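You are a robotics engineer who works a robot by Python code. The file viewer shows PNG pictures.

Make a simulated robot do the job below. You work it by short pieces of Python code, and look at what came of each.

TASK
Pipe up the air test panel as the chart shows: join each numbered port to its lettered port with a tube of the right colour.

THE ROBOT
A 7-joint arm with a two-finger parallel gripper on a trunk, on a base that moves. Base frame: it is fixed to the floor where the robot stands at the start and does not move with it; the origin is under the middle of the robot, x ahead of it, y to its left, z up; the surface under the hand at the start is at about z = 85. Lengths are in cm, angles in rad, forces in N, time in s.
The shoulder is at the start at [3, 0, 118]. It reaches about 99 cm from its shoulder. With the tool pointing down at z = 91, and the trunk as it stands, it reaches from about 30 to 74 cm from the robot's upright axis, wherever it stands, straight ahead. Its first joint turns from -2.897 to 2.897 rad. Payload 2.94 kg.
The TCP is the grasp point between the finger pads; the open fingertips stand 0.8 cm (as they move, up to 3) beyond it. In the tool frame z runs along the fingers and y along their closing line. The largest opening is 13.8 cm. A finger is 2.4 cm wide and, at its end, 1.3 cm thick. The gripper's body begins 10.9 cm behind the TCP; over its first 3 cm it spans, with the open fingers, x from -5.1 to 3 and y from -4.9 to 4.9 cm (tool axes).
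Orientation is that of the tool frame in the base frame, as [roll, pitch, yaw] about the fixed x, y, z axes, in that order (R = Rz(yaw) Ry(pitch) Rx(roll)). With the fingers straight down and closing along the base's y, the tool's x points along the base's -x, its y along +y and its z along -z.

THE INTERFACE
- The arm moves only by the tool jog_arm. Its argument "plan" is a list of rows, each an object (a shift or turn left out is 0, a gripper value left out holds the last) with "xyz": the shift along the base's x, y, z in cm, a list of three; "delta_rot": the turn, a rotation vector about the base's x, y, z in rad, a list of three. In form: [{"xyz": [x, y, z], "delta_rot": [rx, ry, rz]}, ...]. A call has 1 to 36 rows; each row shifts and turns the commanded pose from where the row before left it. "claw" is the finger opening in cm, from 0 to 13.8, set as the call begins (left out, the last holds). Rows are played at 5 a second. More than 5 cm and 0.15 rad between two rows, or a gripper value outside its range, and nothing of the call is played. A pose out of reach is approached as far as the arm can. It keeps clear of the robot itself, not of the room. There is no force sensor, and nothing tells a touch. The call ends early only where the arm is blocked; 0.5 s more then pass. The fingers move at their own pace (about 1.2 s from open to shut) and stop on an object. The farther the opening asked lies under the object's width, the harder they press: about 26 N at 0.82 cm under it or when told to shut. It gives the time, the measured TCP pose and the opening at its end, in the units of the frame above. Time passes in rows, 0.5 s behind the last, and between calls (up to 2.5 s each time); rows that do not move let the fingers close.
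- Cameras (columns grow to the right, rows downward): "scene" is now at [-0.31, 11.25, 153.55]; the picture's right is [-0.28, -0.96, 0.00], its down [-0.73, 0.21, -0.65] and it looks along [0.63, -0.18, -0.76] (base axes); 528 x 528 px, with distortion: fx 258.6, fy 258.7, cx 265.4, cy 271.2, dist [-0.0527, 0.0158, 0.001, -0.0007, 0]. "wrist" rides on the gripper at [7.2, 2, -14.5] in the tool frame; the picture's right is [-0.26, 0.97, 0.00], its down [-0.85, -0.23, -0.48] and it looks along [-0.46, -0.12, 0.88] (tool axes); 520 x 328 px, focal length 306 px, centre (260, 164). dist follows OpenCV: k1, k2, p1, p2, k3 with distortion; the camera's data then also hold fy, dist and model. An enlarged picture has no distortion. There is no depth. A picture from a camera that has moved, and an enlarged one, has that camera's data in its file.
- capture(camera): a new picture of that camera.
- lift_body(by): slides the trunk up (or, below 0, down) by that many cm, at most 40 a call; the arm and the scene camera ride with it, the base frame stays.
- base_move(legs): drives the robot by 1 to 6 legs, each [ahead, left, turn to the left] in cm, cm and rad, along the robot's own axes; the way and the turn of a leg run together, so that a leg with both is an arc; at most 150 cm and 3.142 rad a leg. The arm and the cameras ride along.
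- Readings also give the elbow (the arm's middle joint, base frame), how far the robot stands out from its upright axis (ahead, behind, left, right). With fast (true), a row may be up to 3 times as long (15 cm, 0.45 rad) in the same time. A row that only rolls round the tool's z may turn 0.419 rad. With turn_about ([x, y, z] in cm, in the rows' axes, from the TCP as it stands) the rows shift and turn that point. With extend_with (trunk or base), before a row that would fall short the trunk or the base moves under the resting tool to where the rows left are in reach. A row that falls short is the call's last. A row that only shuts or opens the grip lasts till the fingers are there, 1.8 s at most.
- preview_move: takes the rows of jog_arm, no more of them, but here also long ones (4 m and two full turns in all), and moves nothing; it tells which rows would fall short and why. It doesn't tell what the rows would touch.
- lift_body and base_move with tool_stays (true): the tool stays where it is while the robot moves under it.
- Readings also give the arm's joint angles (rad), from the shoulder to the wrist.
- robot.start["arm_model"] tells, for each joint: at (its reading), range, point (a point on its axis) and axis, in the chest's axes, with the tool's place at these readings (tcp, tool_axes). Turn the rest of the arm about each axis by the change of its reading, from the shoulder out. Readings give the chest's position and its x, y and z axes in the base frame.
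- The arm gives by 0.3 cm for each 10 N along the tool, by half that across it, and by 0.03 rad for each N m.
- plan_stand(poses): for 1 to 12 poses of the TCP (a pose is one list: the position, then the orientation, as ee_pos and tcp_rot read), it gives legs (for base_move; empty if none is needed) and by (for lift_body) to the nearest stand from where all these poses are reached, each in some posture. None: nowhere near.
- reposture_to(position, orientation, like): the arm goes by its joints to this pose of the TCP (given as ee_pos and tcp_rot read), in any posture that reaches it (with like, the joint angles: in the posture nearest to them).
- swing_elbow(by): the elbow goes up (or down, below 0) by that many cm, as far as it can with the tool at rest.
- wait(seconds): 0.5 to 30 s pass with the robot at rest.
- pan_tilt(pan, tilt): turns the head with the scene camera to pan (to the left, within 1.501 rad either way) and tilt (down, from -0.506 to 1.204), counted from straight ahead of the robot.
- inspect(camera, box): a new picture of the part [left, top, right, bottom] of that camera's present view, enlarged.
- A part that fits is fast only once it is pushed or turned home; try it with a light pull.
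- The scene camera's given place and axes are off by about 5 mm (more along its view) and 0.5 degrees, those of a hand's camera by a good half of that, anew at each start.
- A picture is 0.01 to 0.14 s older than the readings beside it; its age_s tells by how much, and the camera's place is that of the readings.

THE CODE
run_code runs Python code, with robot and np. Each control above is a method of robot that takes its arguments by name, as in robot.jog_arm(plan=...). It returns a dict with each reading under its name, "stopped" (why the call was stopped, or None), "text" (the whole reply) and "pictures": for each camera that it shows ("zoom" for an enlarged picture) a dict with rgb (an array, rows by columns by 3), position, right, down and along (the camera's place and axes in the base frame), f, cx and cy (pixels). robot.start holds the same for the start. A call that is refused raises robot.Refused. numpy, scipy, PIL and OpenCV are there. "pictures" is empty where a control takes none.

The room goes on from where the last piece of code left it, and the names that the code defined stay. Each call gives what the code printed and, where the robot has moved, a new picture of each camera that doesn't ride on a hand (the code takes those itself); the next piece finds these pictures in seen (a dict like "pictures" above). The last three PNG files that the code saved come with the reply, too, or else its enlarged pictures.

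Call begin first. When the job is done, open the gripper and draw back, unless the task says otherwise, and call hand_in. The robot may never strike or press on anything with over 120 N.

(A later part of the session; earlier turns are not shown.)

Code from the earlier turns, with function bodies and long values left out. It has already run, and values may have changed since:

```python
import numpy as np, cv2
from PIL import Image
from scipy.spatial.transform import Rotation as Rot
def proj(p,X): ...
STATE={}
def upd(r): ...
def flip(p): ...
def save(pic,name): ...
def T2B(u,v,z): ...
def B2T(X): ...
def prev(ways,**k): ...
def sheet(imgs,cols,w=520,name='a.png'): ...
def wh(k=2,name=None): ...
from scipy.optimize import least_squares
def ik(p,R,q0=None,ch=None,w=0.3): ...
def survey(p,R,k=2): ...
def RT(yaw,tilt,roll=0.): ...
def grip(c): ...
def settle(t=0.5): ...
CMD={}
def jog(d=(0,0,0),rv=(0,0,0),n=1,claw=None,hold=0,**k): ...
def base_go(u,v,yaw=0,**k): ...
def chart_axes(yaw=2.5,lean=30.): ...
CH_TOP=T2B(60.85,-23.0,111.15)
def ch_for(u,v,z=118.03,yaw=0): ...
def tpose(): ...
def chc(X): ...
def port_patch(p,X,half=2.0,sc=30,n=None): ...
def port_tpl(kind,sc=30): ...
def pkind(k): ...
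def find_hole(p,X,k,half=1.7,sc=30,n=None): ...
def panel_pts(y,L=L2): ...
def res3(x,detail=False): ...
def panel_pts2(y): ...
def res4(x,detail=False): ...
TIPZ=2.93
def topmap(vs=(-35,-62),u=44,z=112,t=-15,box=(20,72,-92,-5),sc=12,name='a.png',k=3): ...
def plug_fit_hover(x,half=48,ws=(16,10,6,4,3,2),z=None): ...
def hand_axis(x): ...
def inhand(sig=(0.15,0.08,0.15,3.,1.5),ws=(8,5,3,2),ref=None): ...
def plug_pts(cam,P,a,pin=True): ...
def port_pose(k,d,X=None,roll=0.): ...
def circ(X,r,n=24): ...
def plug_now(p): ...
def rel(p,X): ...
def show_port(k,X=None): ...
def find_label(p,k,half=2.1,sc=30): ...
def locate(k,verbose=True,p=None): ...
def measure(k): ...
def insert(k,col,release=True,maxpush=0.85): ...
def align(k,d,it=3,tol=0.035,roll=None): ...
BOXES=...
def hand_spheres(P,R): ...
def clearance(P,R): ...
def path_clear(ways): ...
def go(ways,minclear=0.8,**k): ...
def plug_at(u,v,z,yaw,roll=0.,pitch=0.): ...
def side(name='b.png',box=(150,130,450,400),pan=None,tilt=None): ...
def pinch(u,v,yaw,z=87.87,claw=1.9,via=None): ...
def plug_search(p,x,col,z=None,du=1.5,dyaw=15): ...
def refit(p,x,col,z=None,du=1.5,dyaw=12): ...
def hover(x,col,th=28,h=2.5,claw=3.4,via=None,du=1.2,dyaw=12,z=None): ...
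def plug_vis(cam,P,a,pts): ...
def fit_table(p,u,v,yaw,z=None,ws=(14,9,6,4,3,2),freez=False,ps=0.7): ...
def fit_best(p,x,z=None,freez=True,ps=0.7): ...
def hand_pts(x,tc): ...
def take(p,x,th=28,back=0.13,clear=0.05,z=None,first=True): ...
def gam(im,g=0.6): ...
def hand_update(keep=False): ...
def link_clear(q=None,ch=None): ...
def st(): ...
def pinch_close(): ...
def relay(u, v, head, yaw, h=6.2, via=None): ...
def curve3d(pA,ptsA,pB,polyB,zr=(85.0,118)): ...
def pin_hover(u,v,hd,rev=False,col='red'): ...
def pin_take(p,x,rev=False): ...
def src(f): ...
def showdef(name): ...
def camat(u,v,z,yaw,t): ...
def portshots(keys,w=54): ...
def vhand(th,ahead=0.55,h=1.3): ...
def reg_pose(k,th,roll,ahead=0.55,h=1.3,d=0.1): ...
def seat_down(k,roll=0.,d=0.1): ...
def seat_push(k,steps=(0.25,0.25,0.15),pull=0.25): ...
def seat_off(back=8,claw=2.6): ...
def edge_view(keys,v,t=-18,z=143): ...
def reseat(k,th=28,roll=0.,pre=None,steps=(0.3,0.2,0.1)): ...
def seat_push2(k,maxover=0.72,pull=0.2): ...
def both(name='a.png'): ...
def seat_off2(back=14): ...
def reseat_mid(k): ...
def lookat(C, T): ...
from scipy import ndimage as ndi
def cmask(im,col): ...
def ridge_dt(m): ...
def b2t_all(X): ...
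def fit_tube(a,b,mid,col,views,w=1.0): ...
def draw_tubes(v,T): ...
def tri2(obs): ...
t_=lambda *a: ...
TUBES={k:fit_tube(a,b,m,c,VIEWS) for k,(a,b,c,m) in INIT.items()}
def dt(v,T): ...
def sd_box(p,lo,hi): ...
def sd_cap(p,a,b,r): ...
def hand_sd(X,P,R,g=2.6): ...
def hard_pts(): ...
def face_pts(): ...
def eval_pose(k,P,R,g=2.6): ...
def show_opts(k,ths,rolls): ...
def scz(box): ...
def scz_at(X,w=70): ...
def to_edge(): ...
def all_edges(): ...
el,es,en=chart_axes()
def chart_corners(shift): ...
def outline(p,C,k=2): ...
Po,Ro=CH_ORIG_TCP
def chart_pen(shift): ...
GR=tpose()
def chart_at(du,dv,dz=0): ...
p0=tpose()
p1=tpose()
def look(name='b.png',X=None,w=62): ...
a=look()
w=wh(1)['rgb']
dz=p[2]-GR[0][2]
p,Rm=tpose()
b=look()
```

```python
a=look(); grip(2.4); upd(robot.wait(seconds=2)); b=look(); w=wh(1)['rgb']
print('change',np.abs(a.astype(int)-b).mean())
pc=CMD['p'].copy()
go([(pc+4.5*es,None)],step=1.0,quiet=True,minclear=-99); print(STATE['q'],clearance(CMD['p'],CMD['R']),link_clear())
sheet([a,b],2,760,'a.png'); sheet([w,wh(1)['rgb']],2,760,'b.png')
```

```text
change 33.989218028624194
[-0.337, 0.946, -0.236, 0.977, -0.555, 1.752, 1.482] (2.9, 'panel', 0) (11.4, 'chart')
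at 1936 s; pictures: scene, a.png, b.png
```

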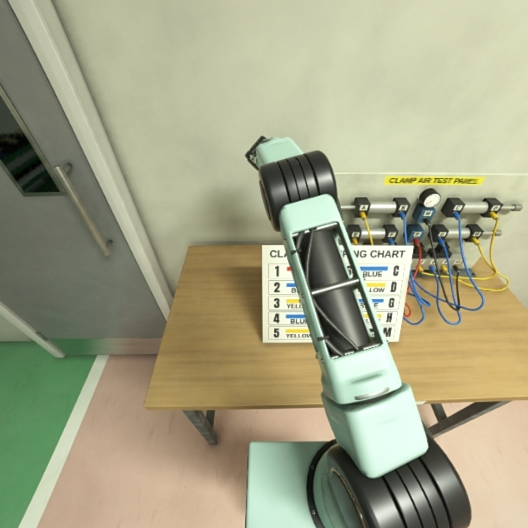

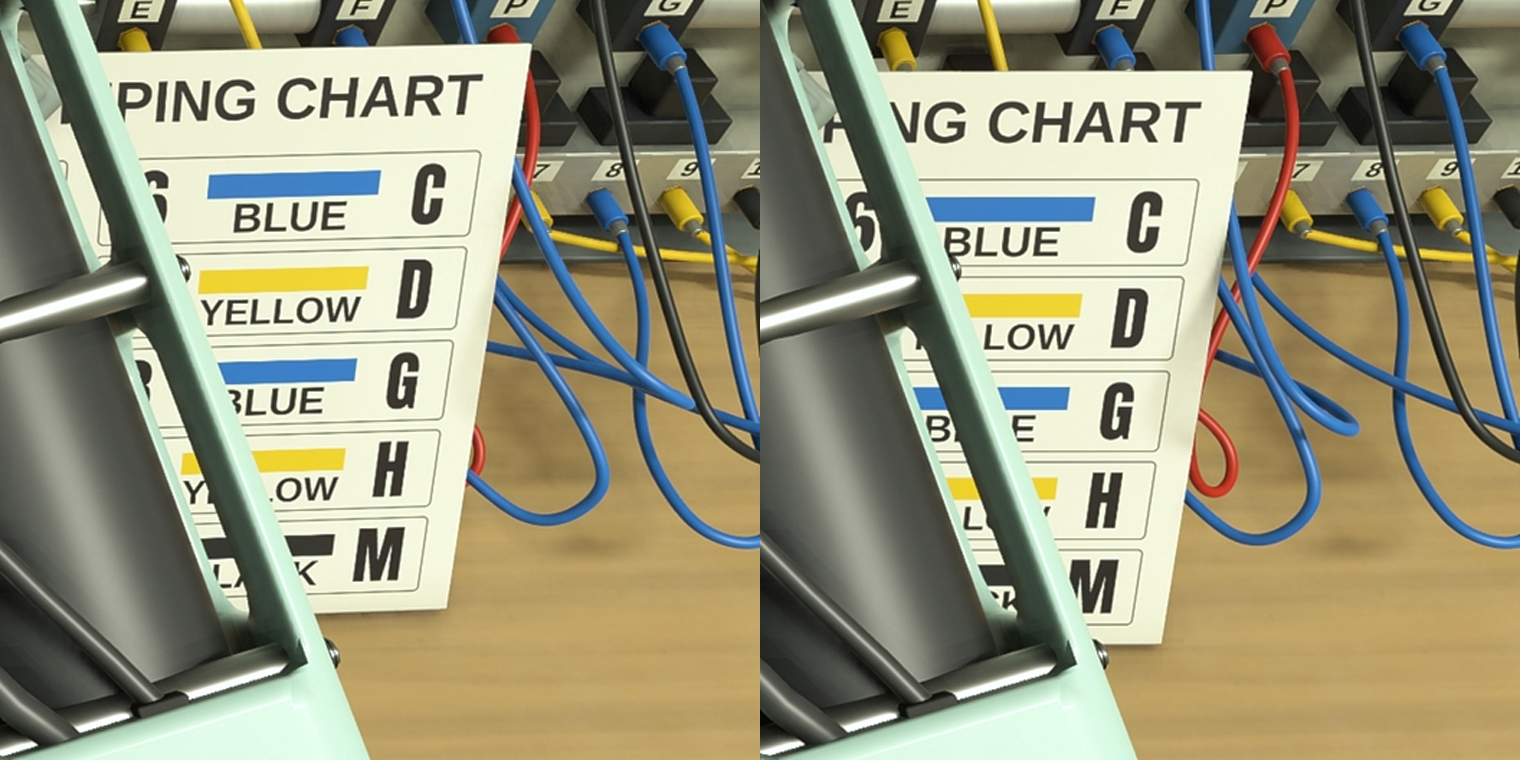

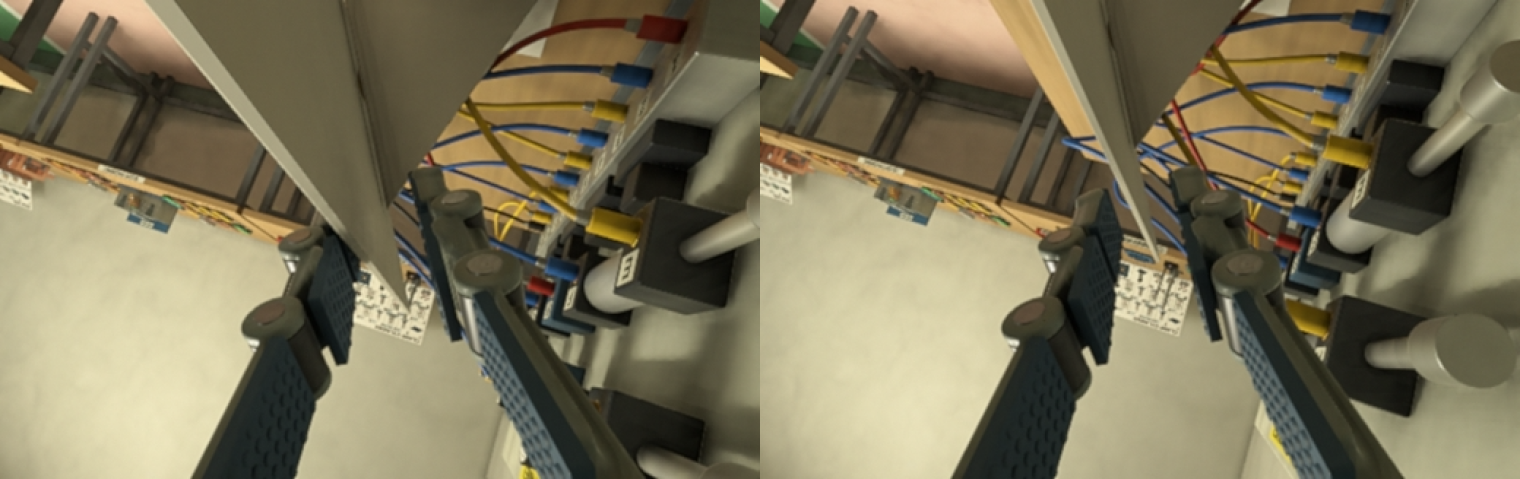

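```python
go([(CMD['p']+T2B(-5,1,3)-T2B(0,0,0),None)],step=1.5,quiet=True,minclear=-99)
UP=np.array([0,0,1.]); CH_L=(111.15-84.95)/es[2]; CH_FB=CH_TOP-es*CH_L; eb=np.cross(el,UP)  # eb: horizontal, toward panel
CH_C=CH_FB+eb*5.0
def chart_T(du,dv,al):
    Rz=Rot.from_rotvec(UP*np.radians(-al)).as_matrix(); t=T2B(du,dv,0)-T2B(0,0,0)
    return Rz,CH_C+t-Rz@CH_C
def chart_sd(X,pose):
    Rz,t=chart_T(*pose); Y=(X-t)@Rz; d=Y-CH_TOP; q=np.stack([d@el,d@es,d@en],-1)
    sheet_=sd_box(q,(-21,-CH_L,-0.2),(21,0,0.2))
    f=Y-CH_FB; g=np.stack([f@el,f@eb,f@UP],-1)
    a=np.array([19.0,0]); b=np.array([13.0,22.5]); n=np.array([b[1]-a[1],a[0]-b[0]]); n/=np.linalg.norm(n)
    gus=np.maximum.reduce([np.abs(g[:,0])-0.2,(g[:,1:]-a)@n,-q[:,2]])
    return sheet_,gus
def swing(n,ang):
    X=TUBES[n]; ax=X[-1]-X[0]; ax/=np.linalg.norm(ax); return X[0]+Rot.from_rotvec(ax*np.radians(ang)).apply(X-X[0])
def dense(X): return np.stack([np.interp(np.linspace(0,69,280),np.arange(70),X[:,i]) for i in range(3)],-1)
SW={n:{a:dense(swing(n,a)) for a in range(-60,71,2)} for n in ('2F','4B','1P','3E','5A')}
def need(pose):
    out={}
    for n,sg in (('2F',1),('4B',1),('1P',1),('3E',-1),('5A',-1)):
        for a in range(0,61,2):
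            s,g=chart_sd(SW[n][sg*a],pose)
            if min(s.min(),g.min())>0.25: break
        out[n]=a
    return out
def disp(pose):
    Rz,t=chart_T(*pose); return [round(float(np.linalg.norm(Rz@X+t-X)),1) for X in (CH_FB,CH_FB+eb*7.5,CH_FB+eb*10)]
print(B2T(swing('2F',20)[35]),B2T(TUBES['2F'][35]),B2T(eb))
for pose in [(-3.16,2,0),(-4.5,4.3,2),(-3.3,1.5,8),(-3.3,1.5,12),(-3.3,1.2,16),(-3.3,1,20),(-3.3,0.8,24),(-2.5,2,16),(-2.5,2,20),(-3.8,0,20)]: print(pose,need(pose),disp(pose))
z=robot.inspect(camera='scene',box=[245,195,465,415])['pictures']['zoom']
def cc(pose):
    Rz,t=chart_T(*pose); return chart_corners(0*UP)@Rz.T+t
save(dict(rgb=outline(z,cc((-4.5,4.3,2)))),'a.png')
```

```text
[ 43.097 -43.892  92.379] [ 41.035 -37.031  96.436] [ 0.999  0.044 -0.   ]
(-3.16, 2, 0) {'2F': 28, '4B': 22, '1P': 2, '3E': 6, '5A': 2} [3.7, 3.7, 3.7]
(-4.5, 4.3, 2) {'2F': 20, '4B': 6, '1P': 0, '3E': 2, '5A': 0} [6.3, 6.2, 6.1]
(-3.3, 1.5, 8) {'2F': 22, '4B': 22, '1P': 0, '3E': 4, '5A': 0} [3.9, 3.5, 3.4]
(-3.3, 1.5, 12) {'2F': 20, '4B': 20, '1P': 0, '3E': 4, '5A': 0} [4.1, 3.5, 3.4]
(-3.3, 1.2, 16) {'2F': 18, '4B': 20, '1P': 0, '3E': 60, '5A': 0} [4.1, 3.4, 3.4]
(-3.3, 1, 20) {'2F': 14, '4B': 18, '1P': 0, '3E': 60, '5A': 0} [4.1, 3.4, 3.6]
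(-3.3, 0.8, 24) {'2F': 10, '4B': 16, '1P': 0, '3E': 60, '5A': 0} [4.1, 3.5, 3.9]
(-2.5, 2, 16) {'2F': 18, '4B': 18, '1P': 0, '3E': 6, '5A': 0} [4.1, 2.9, 2.7]
(-2.5, 2, 20) {'2F': 14, '4B': 16, '1P': 0, '3E': 6, '5A': 0} [4.4, 2.9, 2.7]
(-3.8, 0, 20) {'2F': 14, '4B': 20, '1P': 0, '3E': 58, '5A': 0} [4.0, 4.0, 4.4]
at 1937 s; pictures: scene, a.png
```

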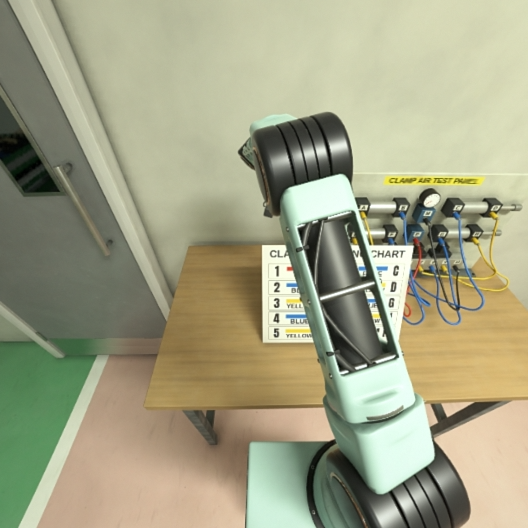

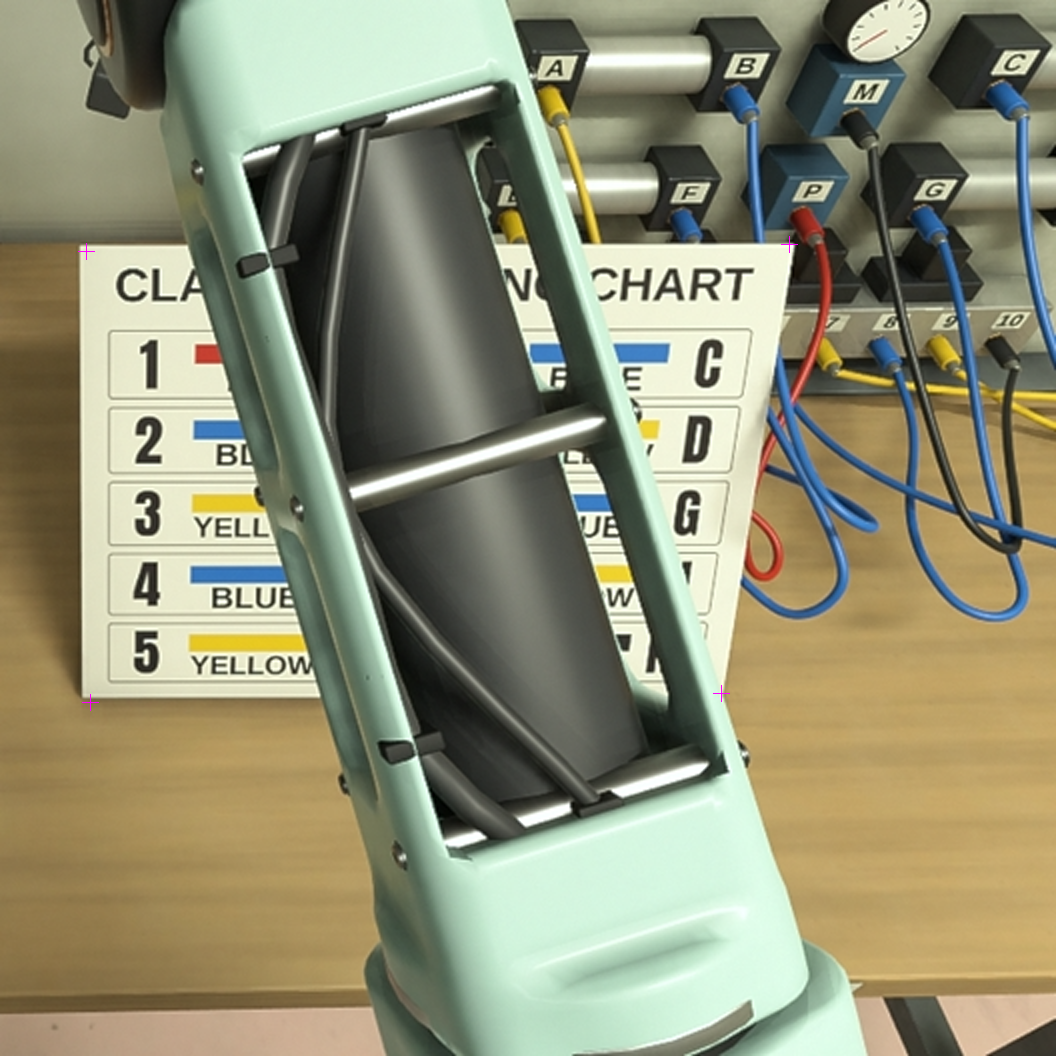

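```python
BOXES['chart']=((47,58),(-41,3),(84,112)); BOXES['chartfoot']=((39.5,52),(-41,3),(84,100))
go([(T2B(48,-15,128),RT(-60,0)),(T2B(46,-25,130),RT(-20,5))],quiet=True,minclear=-99); print(STATE['q'])
base_go(-3,-45)
V2=[]
for C,T in [((44,-42,140),(56,-42,98)),((40,-76,124),(55,-42,98))]:
    P,R=lookat(C,T); print(B2T(P),clearance(P,R)); V2.append(survey(P,R,2))
save(flip(V2[0]),'a.png'); save(flip(V2[1]),'b.png')
```

```text
[0.119, 0.079, -0.194, 1.592, 0.012, 1.388, 0.026]
base [ -2.98 -44.97  -0.36] None tcp [ 41.658 -57.867 129.85 ]
[ 49.239 -43.778 125.421] (15.7, 'panel', 0)
[ 46.978 -64.589 115.985] (18.2, 'panel', 2)
at 1949 s; pictures: scene, a.png, b.png
```

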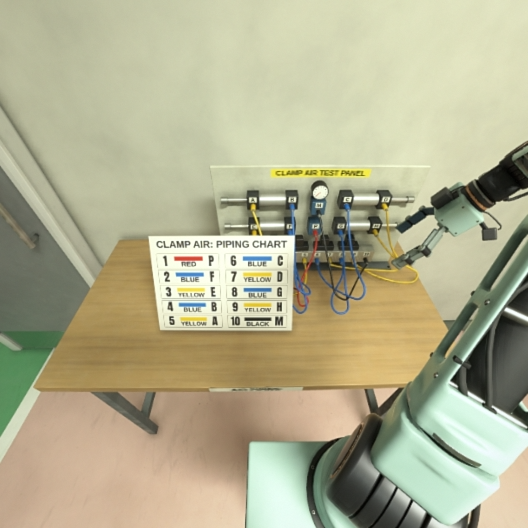

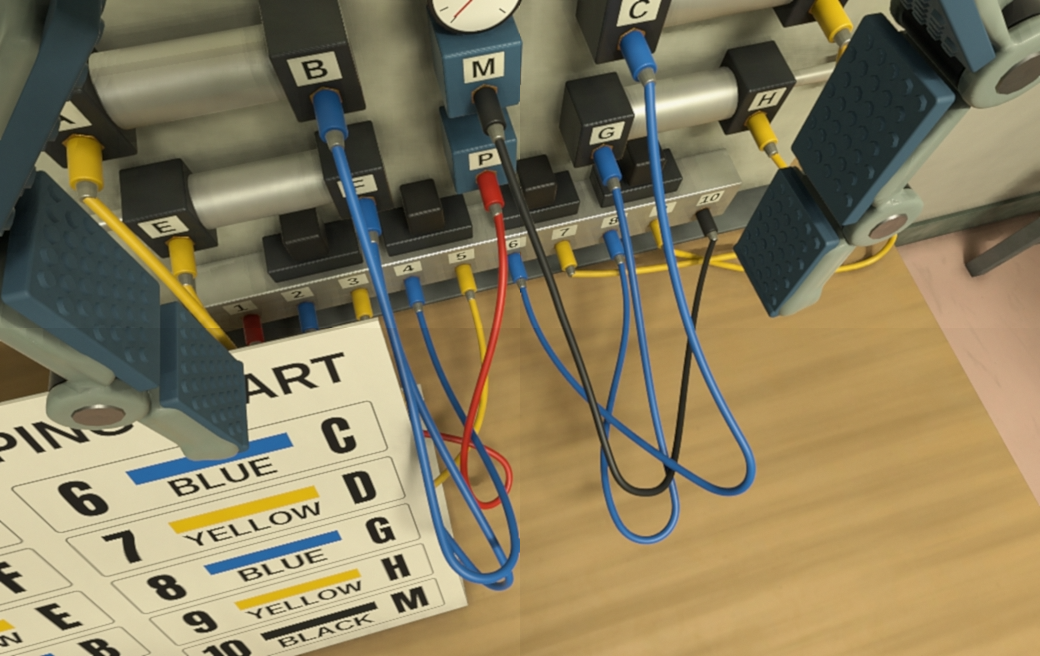

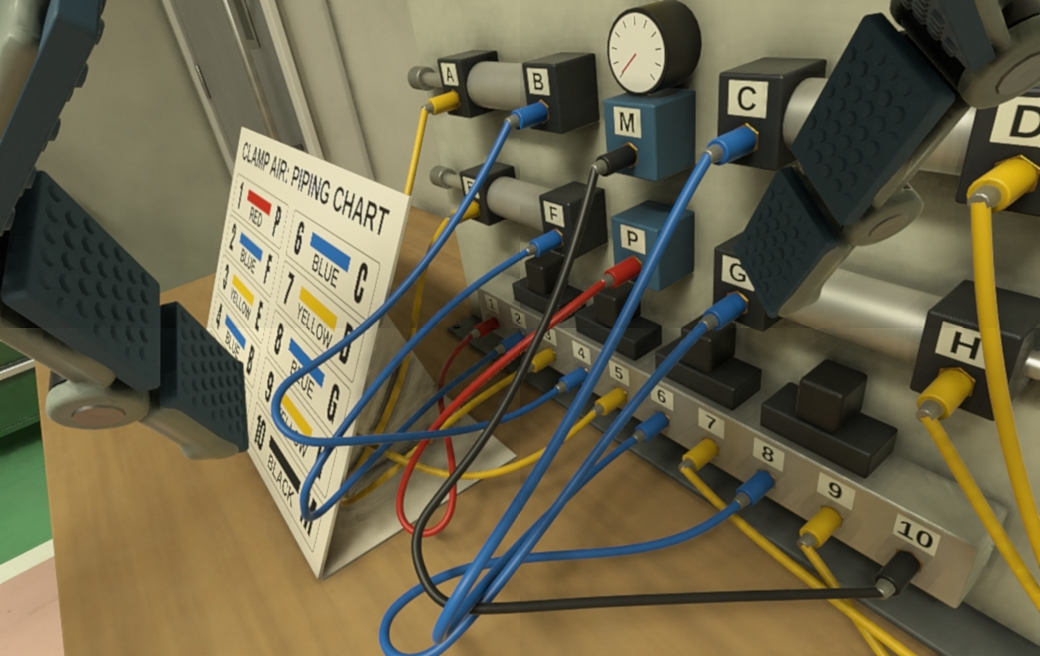

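```python
code='''
def chart_fit(p,pose0,show=None):
    g=cv2.GaussianBlur(p['rgb'].astype(np.float32)[...,2],(0,0),1.0); x=np.array(pose0,float)
    def edges(x):
        C=cc(x); out=[]
        for a,b in ((0,1),(1,2),(2,3),(3,0)):
            s=np.linspace(0.06,0.94,30)[:,None]; out.append(C[a]*(1-s)+C[b]*s)
        return out,C
    for W in (14,7,4):
        E,C=edges(x); cen=proj(p,C.mean(0))[0]; obs=[]
        for i,X in enumerate(E):
            uv=proj(p,X); t=uv[-1]-uv[0]; n=np.array([-t[1],t[0]])/np.linalg.norm(t); n*=np.sign(n@(uv.mean(0)-cen))
            for j,q in enumerate(uv):
                s=np.arange(-W,W+.01,0.25); pts=q+s[:,None]*n
                if pts.min()<2 or pts[:,0].max()>g.shape[1]-3 or pts[:,1].max()>g.shape[0]-3: continue
                v=ndi.map_coordinates(g,[pts[:,1]-.5,pts[:,0]-.5],order=1); d=-np.gradient(v); ok=np.where(d>max(3,0.55*d.max()))[0]
                if len(ok):
                    k=ok[-1]; lo=max(0,k-10); k=lo+d[lo:k+1].argmax(); obs.append((i,j,pts[k],n))
        def f(x):
            U=[proj(p,X) for X in edges(x)[0]]; return np.array([(U[i][j]-q)@n for i,j,q,n in obs])
        r=least_squares(f,x,loss='cauchy',f_scale=1.5); x=r.x
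    return x,len(obs),round(float(np.median(np.abs(r.fun))),2)
'''
open('lib37.py','w').write(code); exec(code)
P,R=lookat((14,-34,128),(50,-20,97)); print(B2T(P),clearance(P,R),prev([(P,R)]))
SW={n:{a:dense(swing(n,a)) for a in range(-60,61)} for n in ('2F','4B','1P','3E','5A')}
def need2(pose):
    out={}
    for n,rng in (('2F',range(0,45)),('4B',range(0,45)),('1P',range(0,30)),('3E',sorted(range(-30,30),key=abs)),('5A',sorted(range(-30,30),key=abs))):
        prevc=None
        for a in rng:
            s,g=chart_sd(SW[n][a],pose); d=np.minimum(s,g)
            if d.min()>0.25: break
        else: a=99
        X=SW[n][a if a!=99 else 0]; i=d.argmin(); ax=X[-1]-X[0]; ax/=np.linalg.norm(ax); lev=np.linalg.norm(np.cross(X[i]-X[0],ax))
        out[n]=(a,round(float(lev)))
    return out
def cost(o): return round(sum(abs(a)/max(l,3) for a,l in o.values()),2)
for pose in [(-3.16,2,0),(-4.5,4.3,2)]: o=need2(pose); print(pose,o,cost(o))
for al in (8,12,16,20,23):
    res=[]
    for du in np.arange(-4.25,0,0.25):
        for dv in np.arange(4.5,-1,-0.1):
            if max(disp((du,dv,al)))<=4.3: o=need2((du,dv,al)); res.append((cost(o),round(du,2),round(dv,1),o)); break
    res.sort(key=lambda r:r[0]); print(al); [print('  ',r,disp((r[1],r[2],al))) for r in res[:3]]
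```

```text
[ 26.482 -31.054 119.131] (24.2, 'chart', 0) every row is in reach
(-3.16, 2, 0) {'2F': (27, 22), '4B': (21, 9), '1P': (2, 18), '3E': (-5, 23), '5A': (-1, 19)} 3.94
(-4.5, 4.3, 2) {'2F': (19, 22), '4B': (6, 12), '1P': (0, 18), '3E': (-1, 23), '5A': (0, 19)} 1.41
8
   (2.44, np.float64(-3.0), np.float64(2.4), {'2F': (21, 23), '4B': (17, 13), '1P': (0, 18), '3E': (-5, 23), '5A': (0, 19)}) [4.3, 3.6, 3.5]
   (2.47, np.float64(-3.25), np.float64(2.2), {'2F': (21, 23), '4B': (18, 13), '1P': (0, 18), '3E': (-4, 23), '5A': (0, 19)}) [4.3, 3.7, 3.6]
   (2.51, np.float64(-3.5), np.float64(1.9), {'2F': (21, 23), '4B': (19, 13), '1P': (0, 18), '3E': (-3, 23), '5A': (0, 19)}) [4.3, 3.8, 3.7]
12
   (2.13, np.float64(-3.75), np.float64(1.2), {'2F': (19, 24), '4B': (20, 16), '1P': (0, 3), '3E': (-2, 23), '5A': (0, 19)}) [4.3, 3.8, 3.8]
   (2.17, np.float64(-3.25), np.float64(1.9), {'2F': (19, 24), '4B': (18, 15), '1P': (0, 2), '3E': (-4, 23), '5A': (0, 19)}) [4.3, 3.6, 3.4]
   (2.19, np.float64(-3.5), np.float64(1.6), {'2F': (19, 24), '4B': (19, 15), '1P': (0, 2), '3E': (-3, 23), '5A': (0, 19)}) [4.3, 3.7, 3.6]
16
   (1.9, np.float64(-3.25), np.float64(1.6), {'2F': (17, 24), '4B': (18, 17), '1P': (0, 3), '3E': (-3, 23), '5A': (0, 19)}) [4.3, 3.4, 3.4]
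   (1.91, np.float64(-3.5), np.float64(1.3), {'2F': (17, 24), '4B': (19, 17), '1P': (0, 3), '3E': (-2, 23), '5A': (0, 19)}) [4.3, 3.6, 3.6]
   (1.99, np.float64(-2.5), np.float64(2.2), {'2F': (17, 24), '4B': (17, 16), '1P': (0, 2), '3E': (-5, 23), '5A': (0, 19)}) [4.3, 3.0, 2.8]
20
   (1.54, np.float64(-3.5), np.float64(1.1), {'2F': (13, 24), '4B': (17, 19), '1P': (0, 4), '3E': (-2, 19), '5A': (0, 19)}) [4.3, 3.6, 3.8]
   (1.64, np.float64(-3.25), np.float64(1.4), {'2F': (13, 24), '4B': (17, 18), '1P': (0, 4), '3E': (-3, 20), '5A': (0, 19)}) [4.3, 3.4, 3.5]
   (1.65, np.float64(-2.75), np.float64(1.8), {'2F': (14, 24), '4B': (16, 18), '1P': (0, 3), '3E': (-4, 23), '5A': (0, 19)}) [4.3, 3.0, 3.0]
23
   (1.25, np.float64(-3.25), np.float64(1.2), {'2F': (10, 24), '4B': (15, 20), '1P': (0, 5), '3E': (-2, 23), '5A': (0, 19)}) [4.3, 3.4, 3.6]
   (1.38, np.float64(-3.0), np.float64(1.4), {'2F': (11, 24), '4B': (15, 19), '1P': (0, 4), '3E': (-3, 23), '5A': (0, 19)}) [4.3, 3.2, 3.4]
   (1.42, np.float64(-2.75), np.float64(1.6), {'2F': (11, 24), '4B': (15, 19), '1P': (0, 4), '3E': (-4, 23), '5A': (0, 19)}) [4.3, 3.0, 3.1]
at 1949 s; pictures: scene
```

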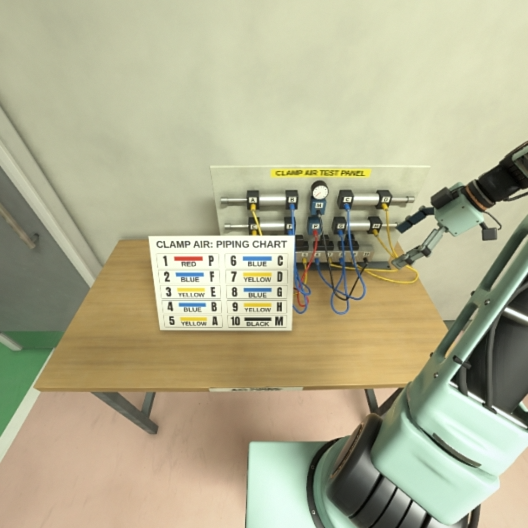

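```python
go([(T2B(40,-55,124),RT(10,30))],quiet=True)
P,R=lookat((14,-36,128),(50,-22,97)); m=survey(P,R,2); V2.append(m)
pose,n,med=chart_fit(m,(-4.5,4.3,2)); print(pose,n,med,disp(pose))
CH_NOW=pose
def best_swing(n,col,views):
    sc=[]
    for a in range(-15,50):
        X=SW[n][a][60:220:2]; t=0
        for v in views:
            if v.get('dt_'+col) is None: v['dt_'+col]=ridge_dt(cmask(v['rgb'],col))
            uv=proj(v,X); t+=np.minimum(ndi.map_coordinates(v['dt_'+col],[uv[:,1],uv[:,0]],order=1,mode='nearest'),15).mean()
        sc.append((round(t,1),a))
    return sorted(sc)[:3]
for n,c in (('2F','blue'),('4B','blue'),('1P','red')): print(n,best_swing(n,c,V2))
print(need2(pose))
save(dict(rgb=outline(flip(m),cc(pose),k=1)),'a.png')
```

```text
[-4.079  5.044  2.616] 102 0.72 [6.7, 6.4, 6.3]
2F [(np.float64(30.7), 13), (np.float64(30.8), 16), (np.float64(31.0), 12)]
4B [(np.float64(15.8), 2), (np.float64(16.0), 3), (np.float64(18.4), 1)]
1P [(np.float64(25.6), 3), (np.float64(25.7), 2), (np.float64(26.9), 4)]
{'2F': (17, 21), '4B': (3, 11), '1P': (0, 18), '3E': (-2, 23), '5A': (0, 19)}
at 1955 s; pictures: scene, a.png
```

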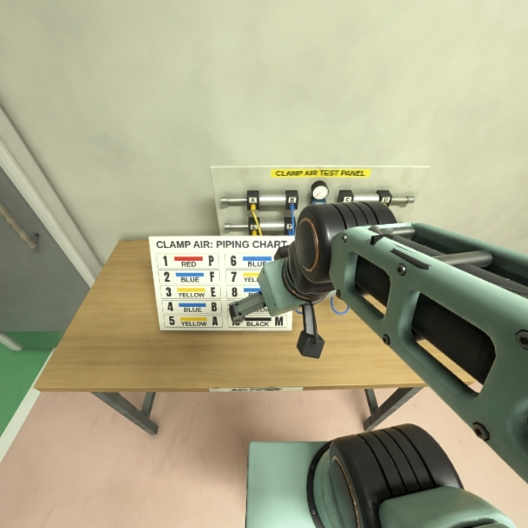

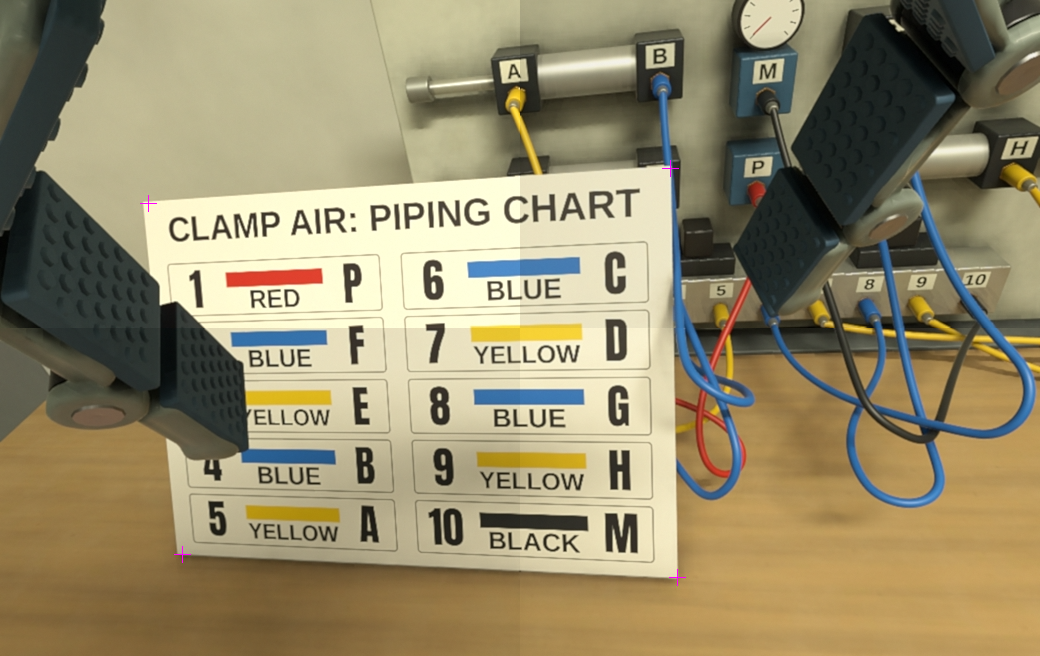

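```python
def blade(u,v,z,yaw=-90,t=18):
    R=RT(yaw,t); return T2B(u,v,z)-R[:,2]*TIPZ,R
def chart_pts(pose):
    C=cc(pose); s=np.linspace(0,1,25)
    return np.array([(C[0]*(1-a)+C[1]*a)*(1-b)+(C[3]*(1-a)+C[2]*a)*b for a in s for b in s])
CP=chart_pts(CH_NOW)
for a in (15,25,35,45,55):
    for n in ('2F','4B'):
        X=swing(n,a); print(a,n,[np.round(B2T(X[i]),1).tolist() for i in (24,29,35,40)])
for w in [(41.5,-36.5,112),(41.5,-36.5,100),(41.5,-36.5,91.5),(43,-41,91.5),(45,-46,90.5),(48,-51,89.5),(51,-55,89)]:
    P,R=blade(*w); q,e=ik(P,R); print(w,'chart',round(hand_sd(CP,P,R,0).min(),1),eval_pose('x',P,R,0),np.round(q,2),round(e,2))
```

```text
15 2F [[46.4, -38.2, 90.0], [43.2, -40.1, 90.7], [42.3, -42.2, 93.4], [44.7, -42.4, 95.9]]
15 4B [[48.8, -47.9, 98.5], [45.6, -47.9, 100.6], [43.9, -45.6, 102.3], [46.4, -43.6, 102.9]]
25 2F [[47.8, -40.8, 88.5], [44.9, -43.2, 88.8], [44.0, -45.5, 91.4], [46.1, -45.3, 94.2]]
25 4B [[50.3, -50.5, 98.7], [47.2, -51.1, 100.8], [45.1, -49.1, 102.5], [47.3, -46.7, 103.1]]
35 2F [[49.6, -43.2, 87.0], [47.1, -46.0, 87.2], [46.4, -48.4, 89.7], [48.2, -47.9, 92.6]]
35 4B [[52.3, -52.8, 98.9], [49.3, -54.0, 101.0], [47.0, -52.4, 102.7], [48.7, -49.7, 103.3]]
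45 2F [[51.9, -45.3, 85.8], [49.8, -48.4, 85.7], [49.3, -50.9, 88.2], [50.7, -50.2, 91.2]]
45 4B [[54.7, -54.8, 99.0], [51.9, -56.4, 101.2], [49.4, -55.3, 102.9], [50.6, -52.3, 103.5]]
55 2F [[54.6, -47.0, 84.8], [53.0, -50.4, 84.5], [52.6, -53.0, 86.9], [53.7, -52.1, 90.1]]
55 4B [[57.3, -56.3, 99.1], [54.9, -58.4, 101.3], [52.2, -57.7, 103.1], [52.9, -54.6, 103.7]]
(41.5, -36.5, 112) chart 12.2 (np.float64(20.5833321429844), {}) [-0.41  0.27 -0.01  1.83 -0.31  1.19  2.11] 0.0
(41.5, -36.5, 100) chart 6.3 (np.float64(17.127462066516248), {}) [-0.42  0.45 -0.02  1.95 -0.36  0.89  2.22] 0.0
(41.5, -36.5, 91.5) chart 2.1 (np.float64(8.640652483080844), {'2F': (0.8, 0)}) [-0.43  0.63 -0.03  1.97 -0.42  0.71  2.32] 0.0
(43, -41, 91.5) chart 0.9 (np.float64(8.61230592966813), {'2F': (1.0, 2), '4B': (0.4, 2)}) [-0.33  0.63 -0.04  1.98 -0.45  0.68  2.24] 0.0
(45, -46, 90.5) chart 1.9 (np.float64(7.661844588364987), {'4B': (1.3, 2)}) [-0.21  0.67 -0.04  1.95 -0.48  0.64  2.15] 0.0
(48, -51, 89.5) chart 0.0 (np.float64(6.675691316648516), {'4B': (1.5, 4)}) [-0.1   0.73 -0.05  1.85 -0.49  0.64  2.04] 0.0
(51, -55, 89) chart 0.3 (np.float64(6.112367757447689), {'10M': (1.4, 2), '8G': (1.2, 1), '6C': (1.0, 1)}) [-0.02  0.79 -0.05  1.74 -0.47  0.66  1.93] 0.0
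at 1955 s; pictures: none, as the robot has not moved
```

```python
WP=[(41.3,-36.0,100),(41.3,-36.0,91.0),(42.8,-40.5,90),(45,-44.5,89),(47.5,-47.5,88),(50,-49.5,87.5)]
for yaw,t in [(-90,5),(-60,10),(-45,10),(-45,20),(-30,15),(0,10)]:
    print(yaw,t,[(round(float(hand_sd(CP,*blade(*w,yaw,t),0).min()),1),eval_pose('x',*blade(*w,yaw,t),0)[1]) for w in WP])
```

```text
-90 5 [(6.6, {}), (2.2, {'2F': (0.8, 0)}), (0.6, {'4B': (1.0, 2)}), (1.9, {'4B': (1.4, 2)}), (0.9, {'4B': (0.7, 4)}), (-1.2, {'4B': (1.5, 4), '10M': (0.3, 3)})]
-60 10 [(6.4, {}), (1.9, {'2F': (0.9, 1)}), (0.7, {'2F': (1.2, 2)}), (2.3, {'4B': (0.6, 3)}), (1.9, {'4B': (0.2, 2)}), (2.7, {'4B': (1.4, 4)})]
-45 10 [(6.3, {}), (1.8, {'2F': (0.9, 1)}), (0.8, {'2F': (1.2, 2)}), (2.6, {'4B': (0.4, 3)}), (3.1, {'4B': (0.7, 2)}), (3.0, {'4B': (0.7, 4), '10M': (0.1, 2)})]
-45 20 [(6.5, {}), (2.0, {'2F': (0.7, 0)}), (0.8, {'2F': (1.2, 2)}), (2.2, {'4B': (0.9, 2)}), (2.6, {'4B': (0.9, 3)}), (2.1, {'4B': (1.4, 4)})]
-30 15 [(6.5, {}), (2.1, {'2F': (0.8, 0)}), (0.5, {'2F': (1.2, 2)}), (2.6, {'4B': (1.4, 2)}), (3.6, {'4B': (1.3, 2)}), (3.9, {'10M': (0.2, 2)})]
0 10 [(6.9, {}), (2.4, {'2F': (0.9, 1)}), (0.8, {'2F': (0.3, 2)}), (3.1, {'4B': (1.4, 2)}), (3.5, {'4B': (0.5, 2)}), (5.2, {'10M': (0.7, 2), '8G': (0.2, 1)})]
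at 1955 s; pictures: none, as the robot has not moved
```

```python
BL=lambda u,v,z: blade(u,v,z,-45,12)
go([(T2B(36,-36,120),RT(0,25)),BL(39,-35.2,112)],claw=0.0,quiet=True,minclear=-99)
go([BL(40.8,-35.2,99)],step=1.5,quiet=True,minclear=-99); settle(); a=flip(wh(1))['rgb']
go([BL(41.0,-35.2,90.5)],step=1.0,quiet=True,minclear=-99); settle(); b=flip(wh(1))['rgb']; print(STATE['q'],link_clear())
sheet([gam(a,0.8),gam(b,0.8)],2,780,'a.png')
```

```text
[-2.646, -0.897, -2.082, 2.176, -1.382, 0.963, 2.253] (7.7, 'chart')
at 1965 s; pictures: scene, a.png
```

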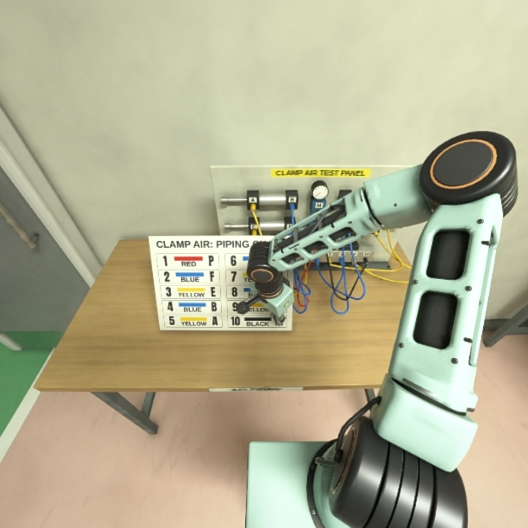

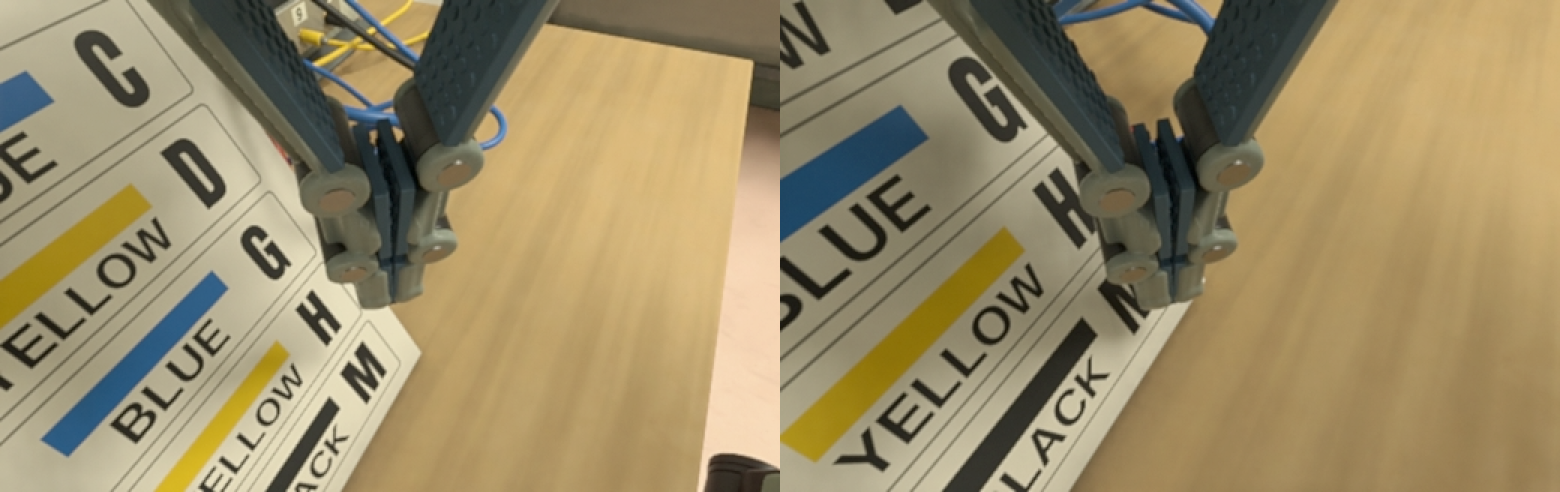

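```python
def lk(X=None,w=48): return cv2.resize(scz_at(T2B(50,-47,96) if X is None else X,w),(520,520),interpolation=cv2.INTER_CUBIC)
A=[lk()]
for ws in ([(42,-39,90.3),(43.2,-41.5,89.8)],[(45,-44.5,89)],[(47.3,-47.3,88)]):
    go([BL(*w) for w in ws],step=0.6,quiet=True,minclear=-99); settle(); A.append(lk()); print(STATE['q'],link_clear())
sheet(A,2,620,'a.png'); save(flip(wh(1)),'b.png')
```

```text
[-2.498, -0.901, -2.112, 2.168, -1.417, 0.916, 2.108] (5.7, 'chart')
[-2.449, -0.927, -2.136, 2.119, -1.428, 0.904, 2.018] (3.8, 'chart')
[-2.416, -0.97, -2.168, 2.047, -1.44, 0.894, 1.927] (1.7, 'chart')
at 1972 s; pictures: scene, a.png, b.png
```

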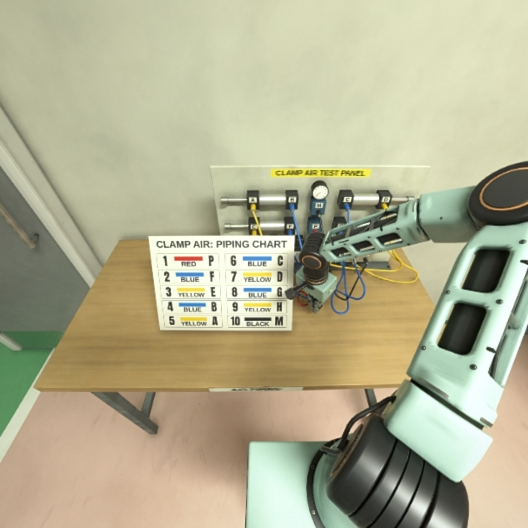

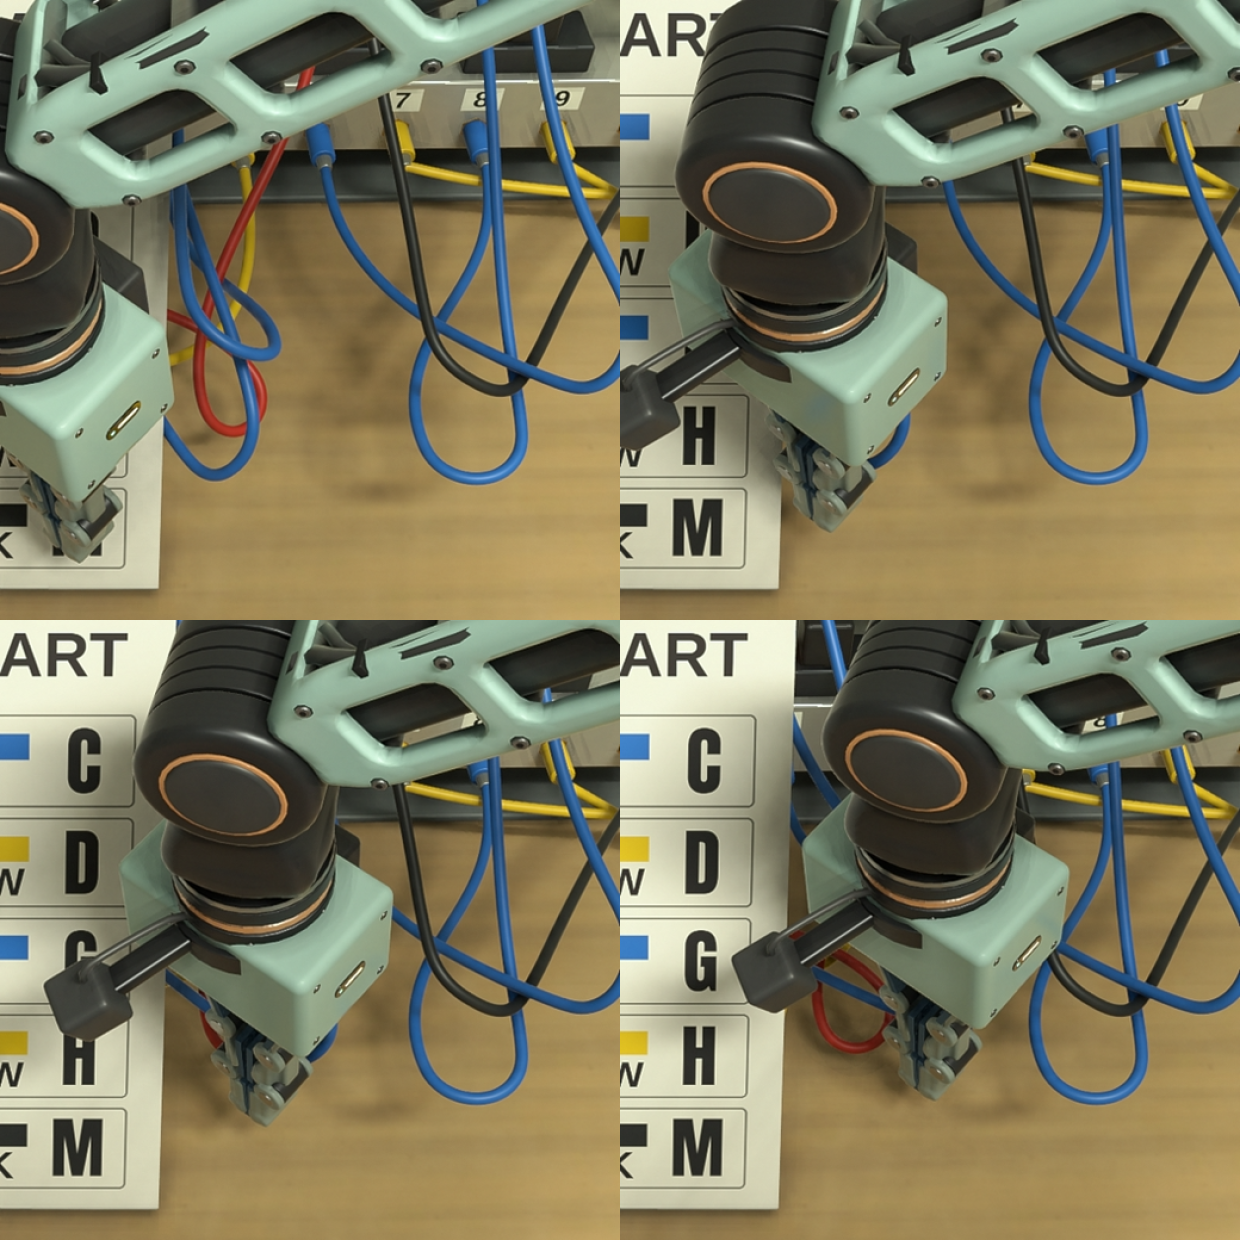

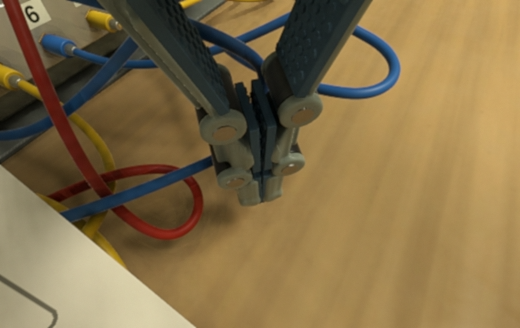

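```python
go([BL(49.5,-50.3,87.6)],step=0.5,quiet=True,minclear=-99); upd(robot.wait(seconds=4)); A=[lk()]; W=[flip(wh(1))['rgb']]
go([BL(47.3,-47.3,88),BL(45,-44.5,89)],step=0.5,quiet=True,minclear=-99); settle(); A.append(lk()); W.append(flip(wh(1))['rgb'])
go([BL(43.2,-41.5,89.8),BL(42,-39,90.3),BL(41,-35.2,90.5)],step=0.5,quiet=True,minclear=-99); settle(); A.append(lk()); W.append(flip(wh(1))['rgb'])
sheet(A,3,520,'a.png'); sheet(W,3,520,'b.png')
```

```text
at 1988 s; pictures: scene, a.png, b.png
```

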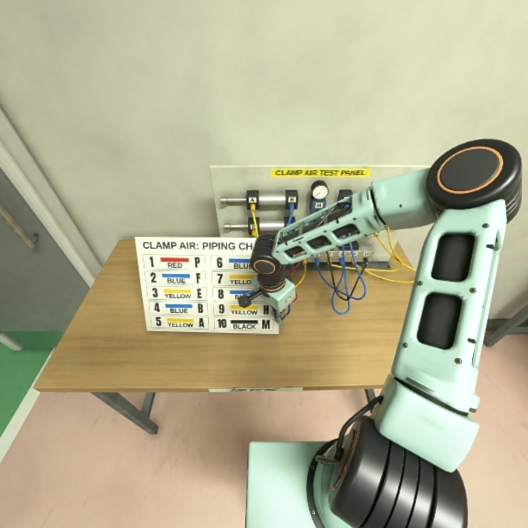

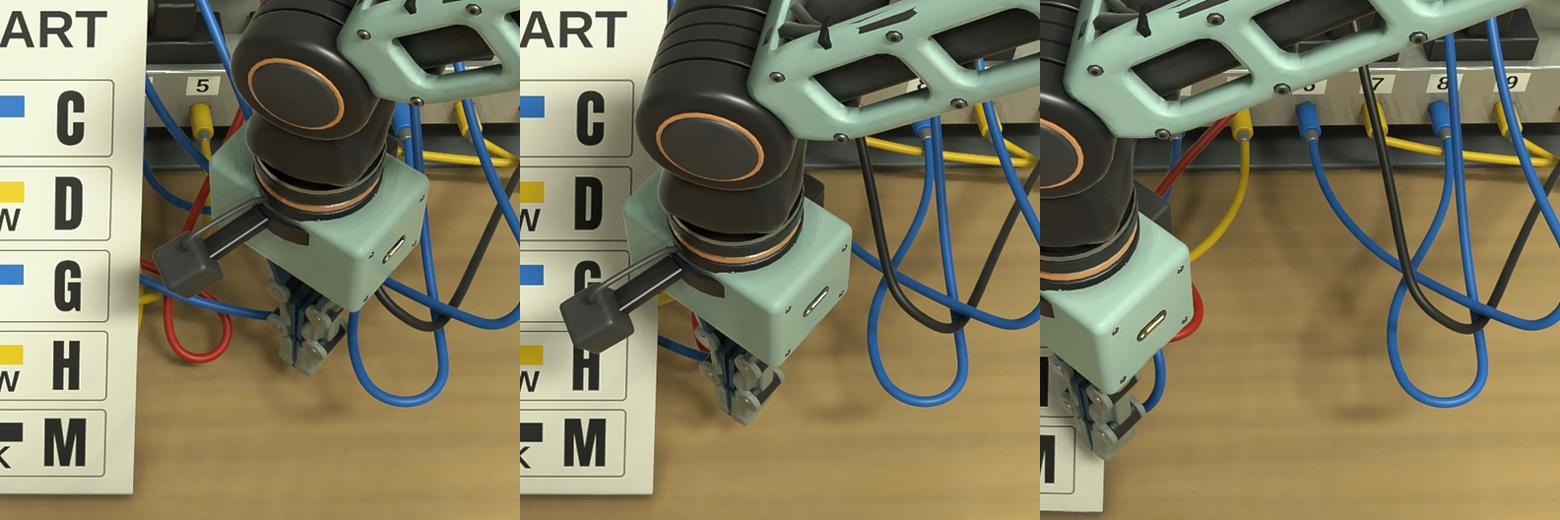

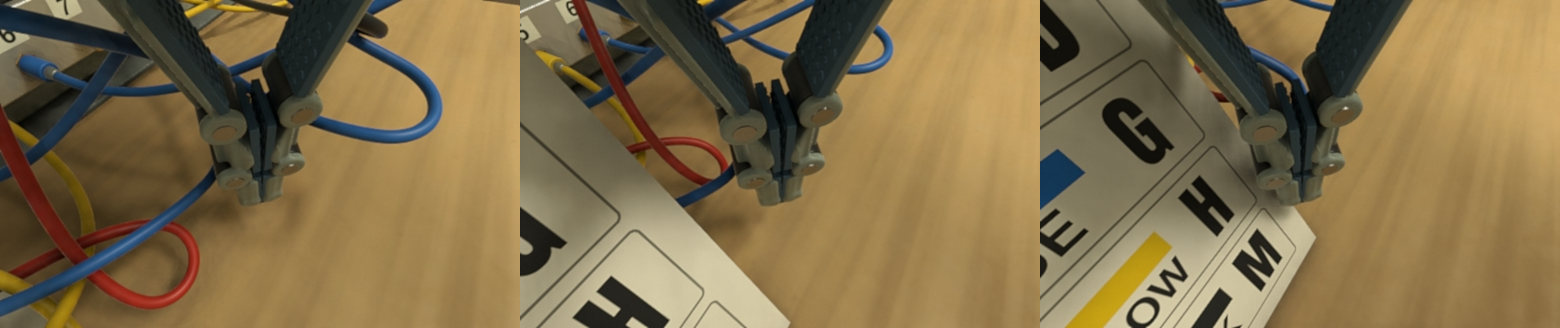

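```python
m=wh(2); save(dict(rgb=gam(flip(m)['rgb'],0.7)),'a.png')
Image.fromarray(cv2.resize(scz_at(T2B(48,-40,100),55),(900,900),interpolation=cv2.INTER_CUBIC)).save('b.png'); print(STATE['grip'],B2T(tpose()[0]-CMD['p']))
```

```text
0.0 [ 0.62  -0.301  0.268]
at 1988 s; pictures: a.png, b.png
```

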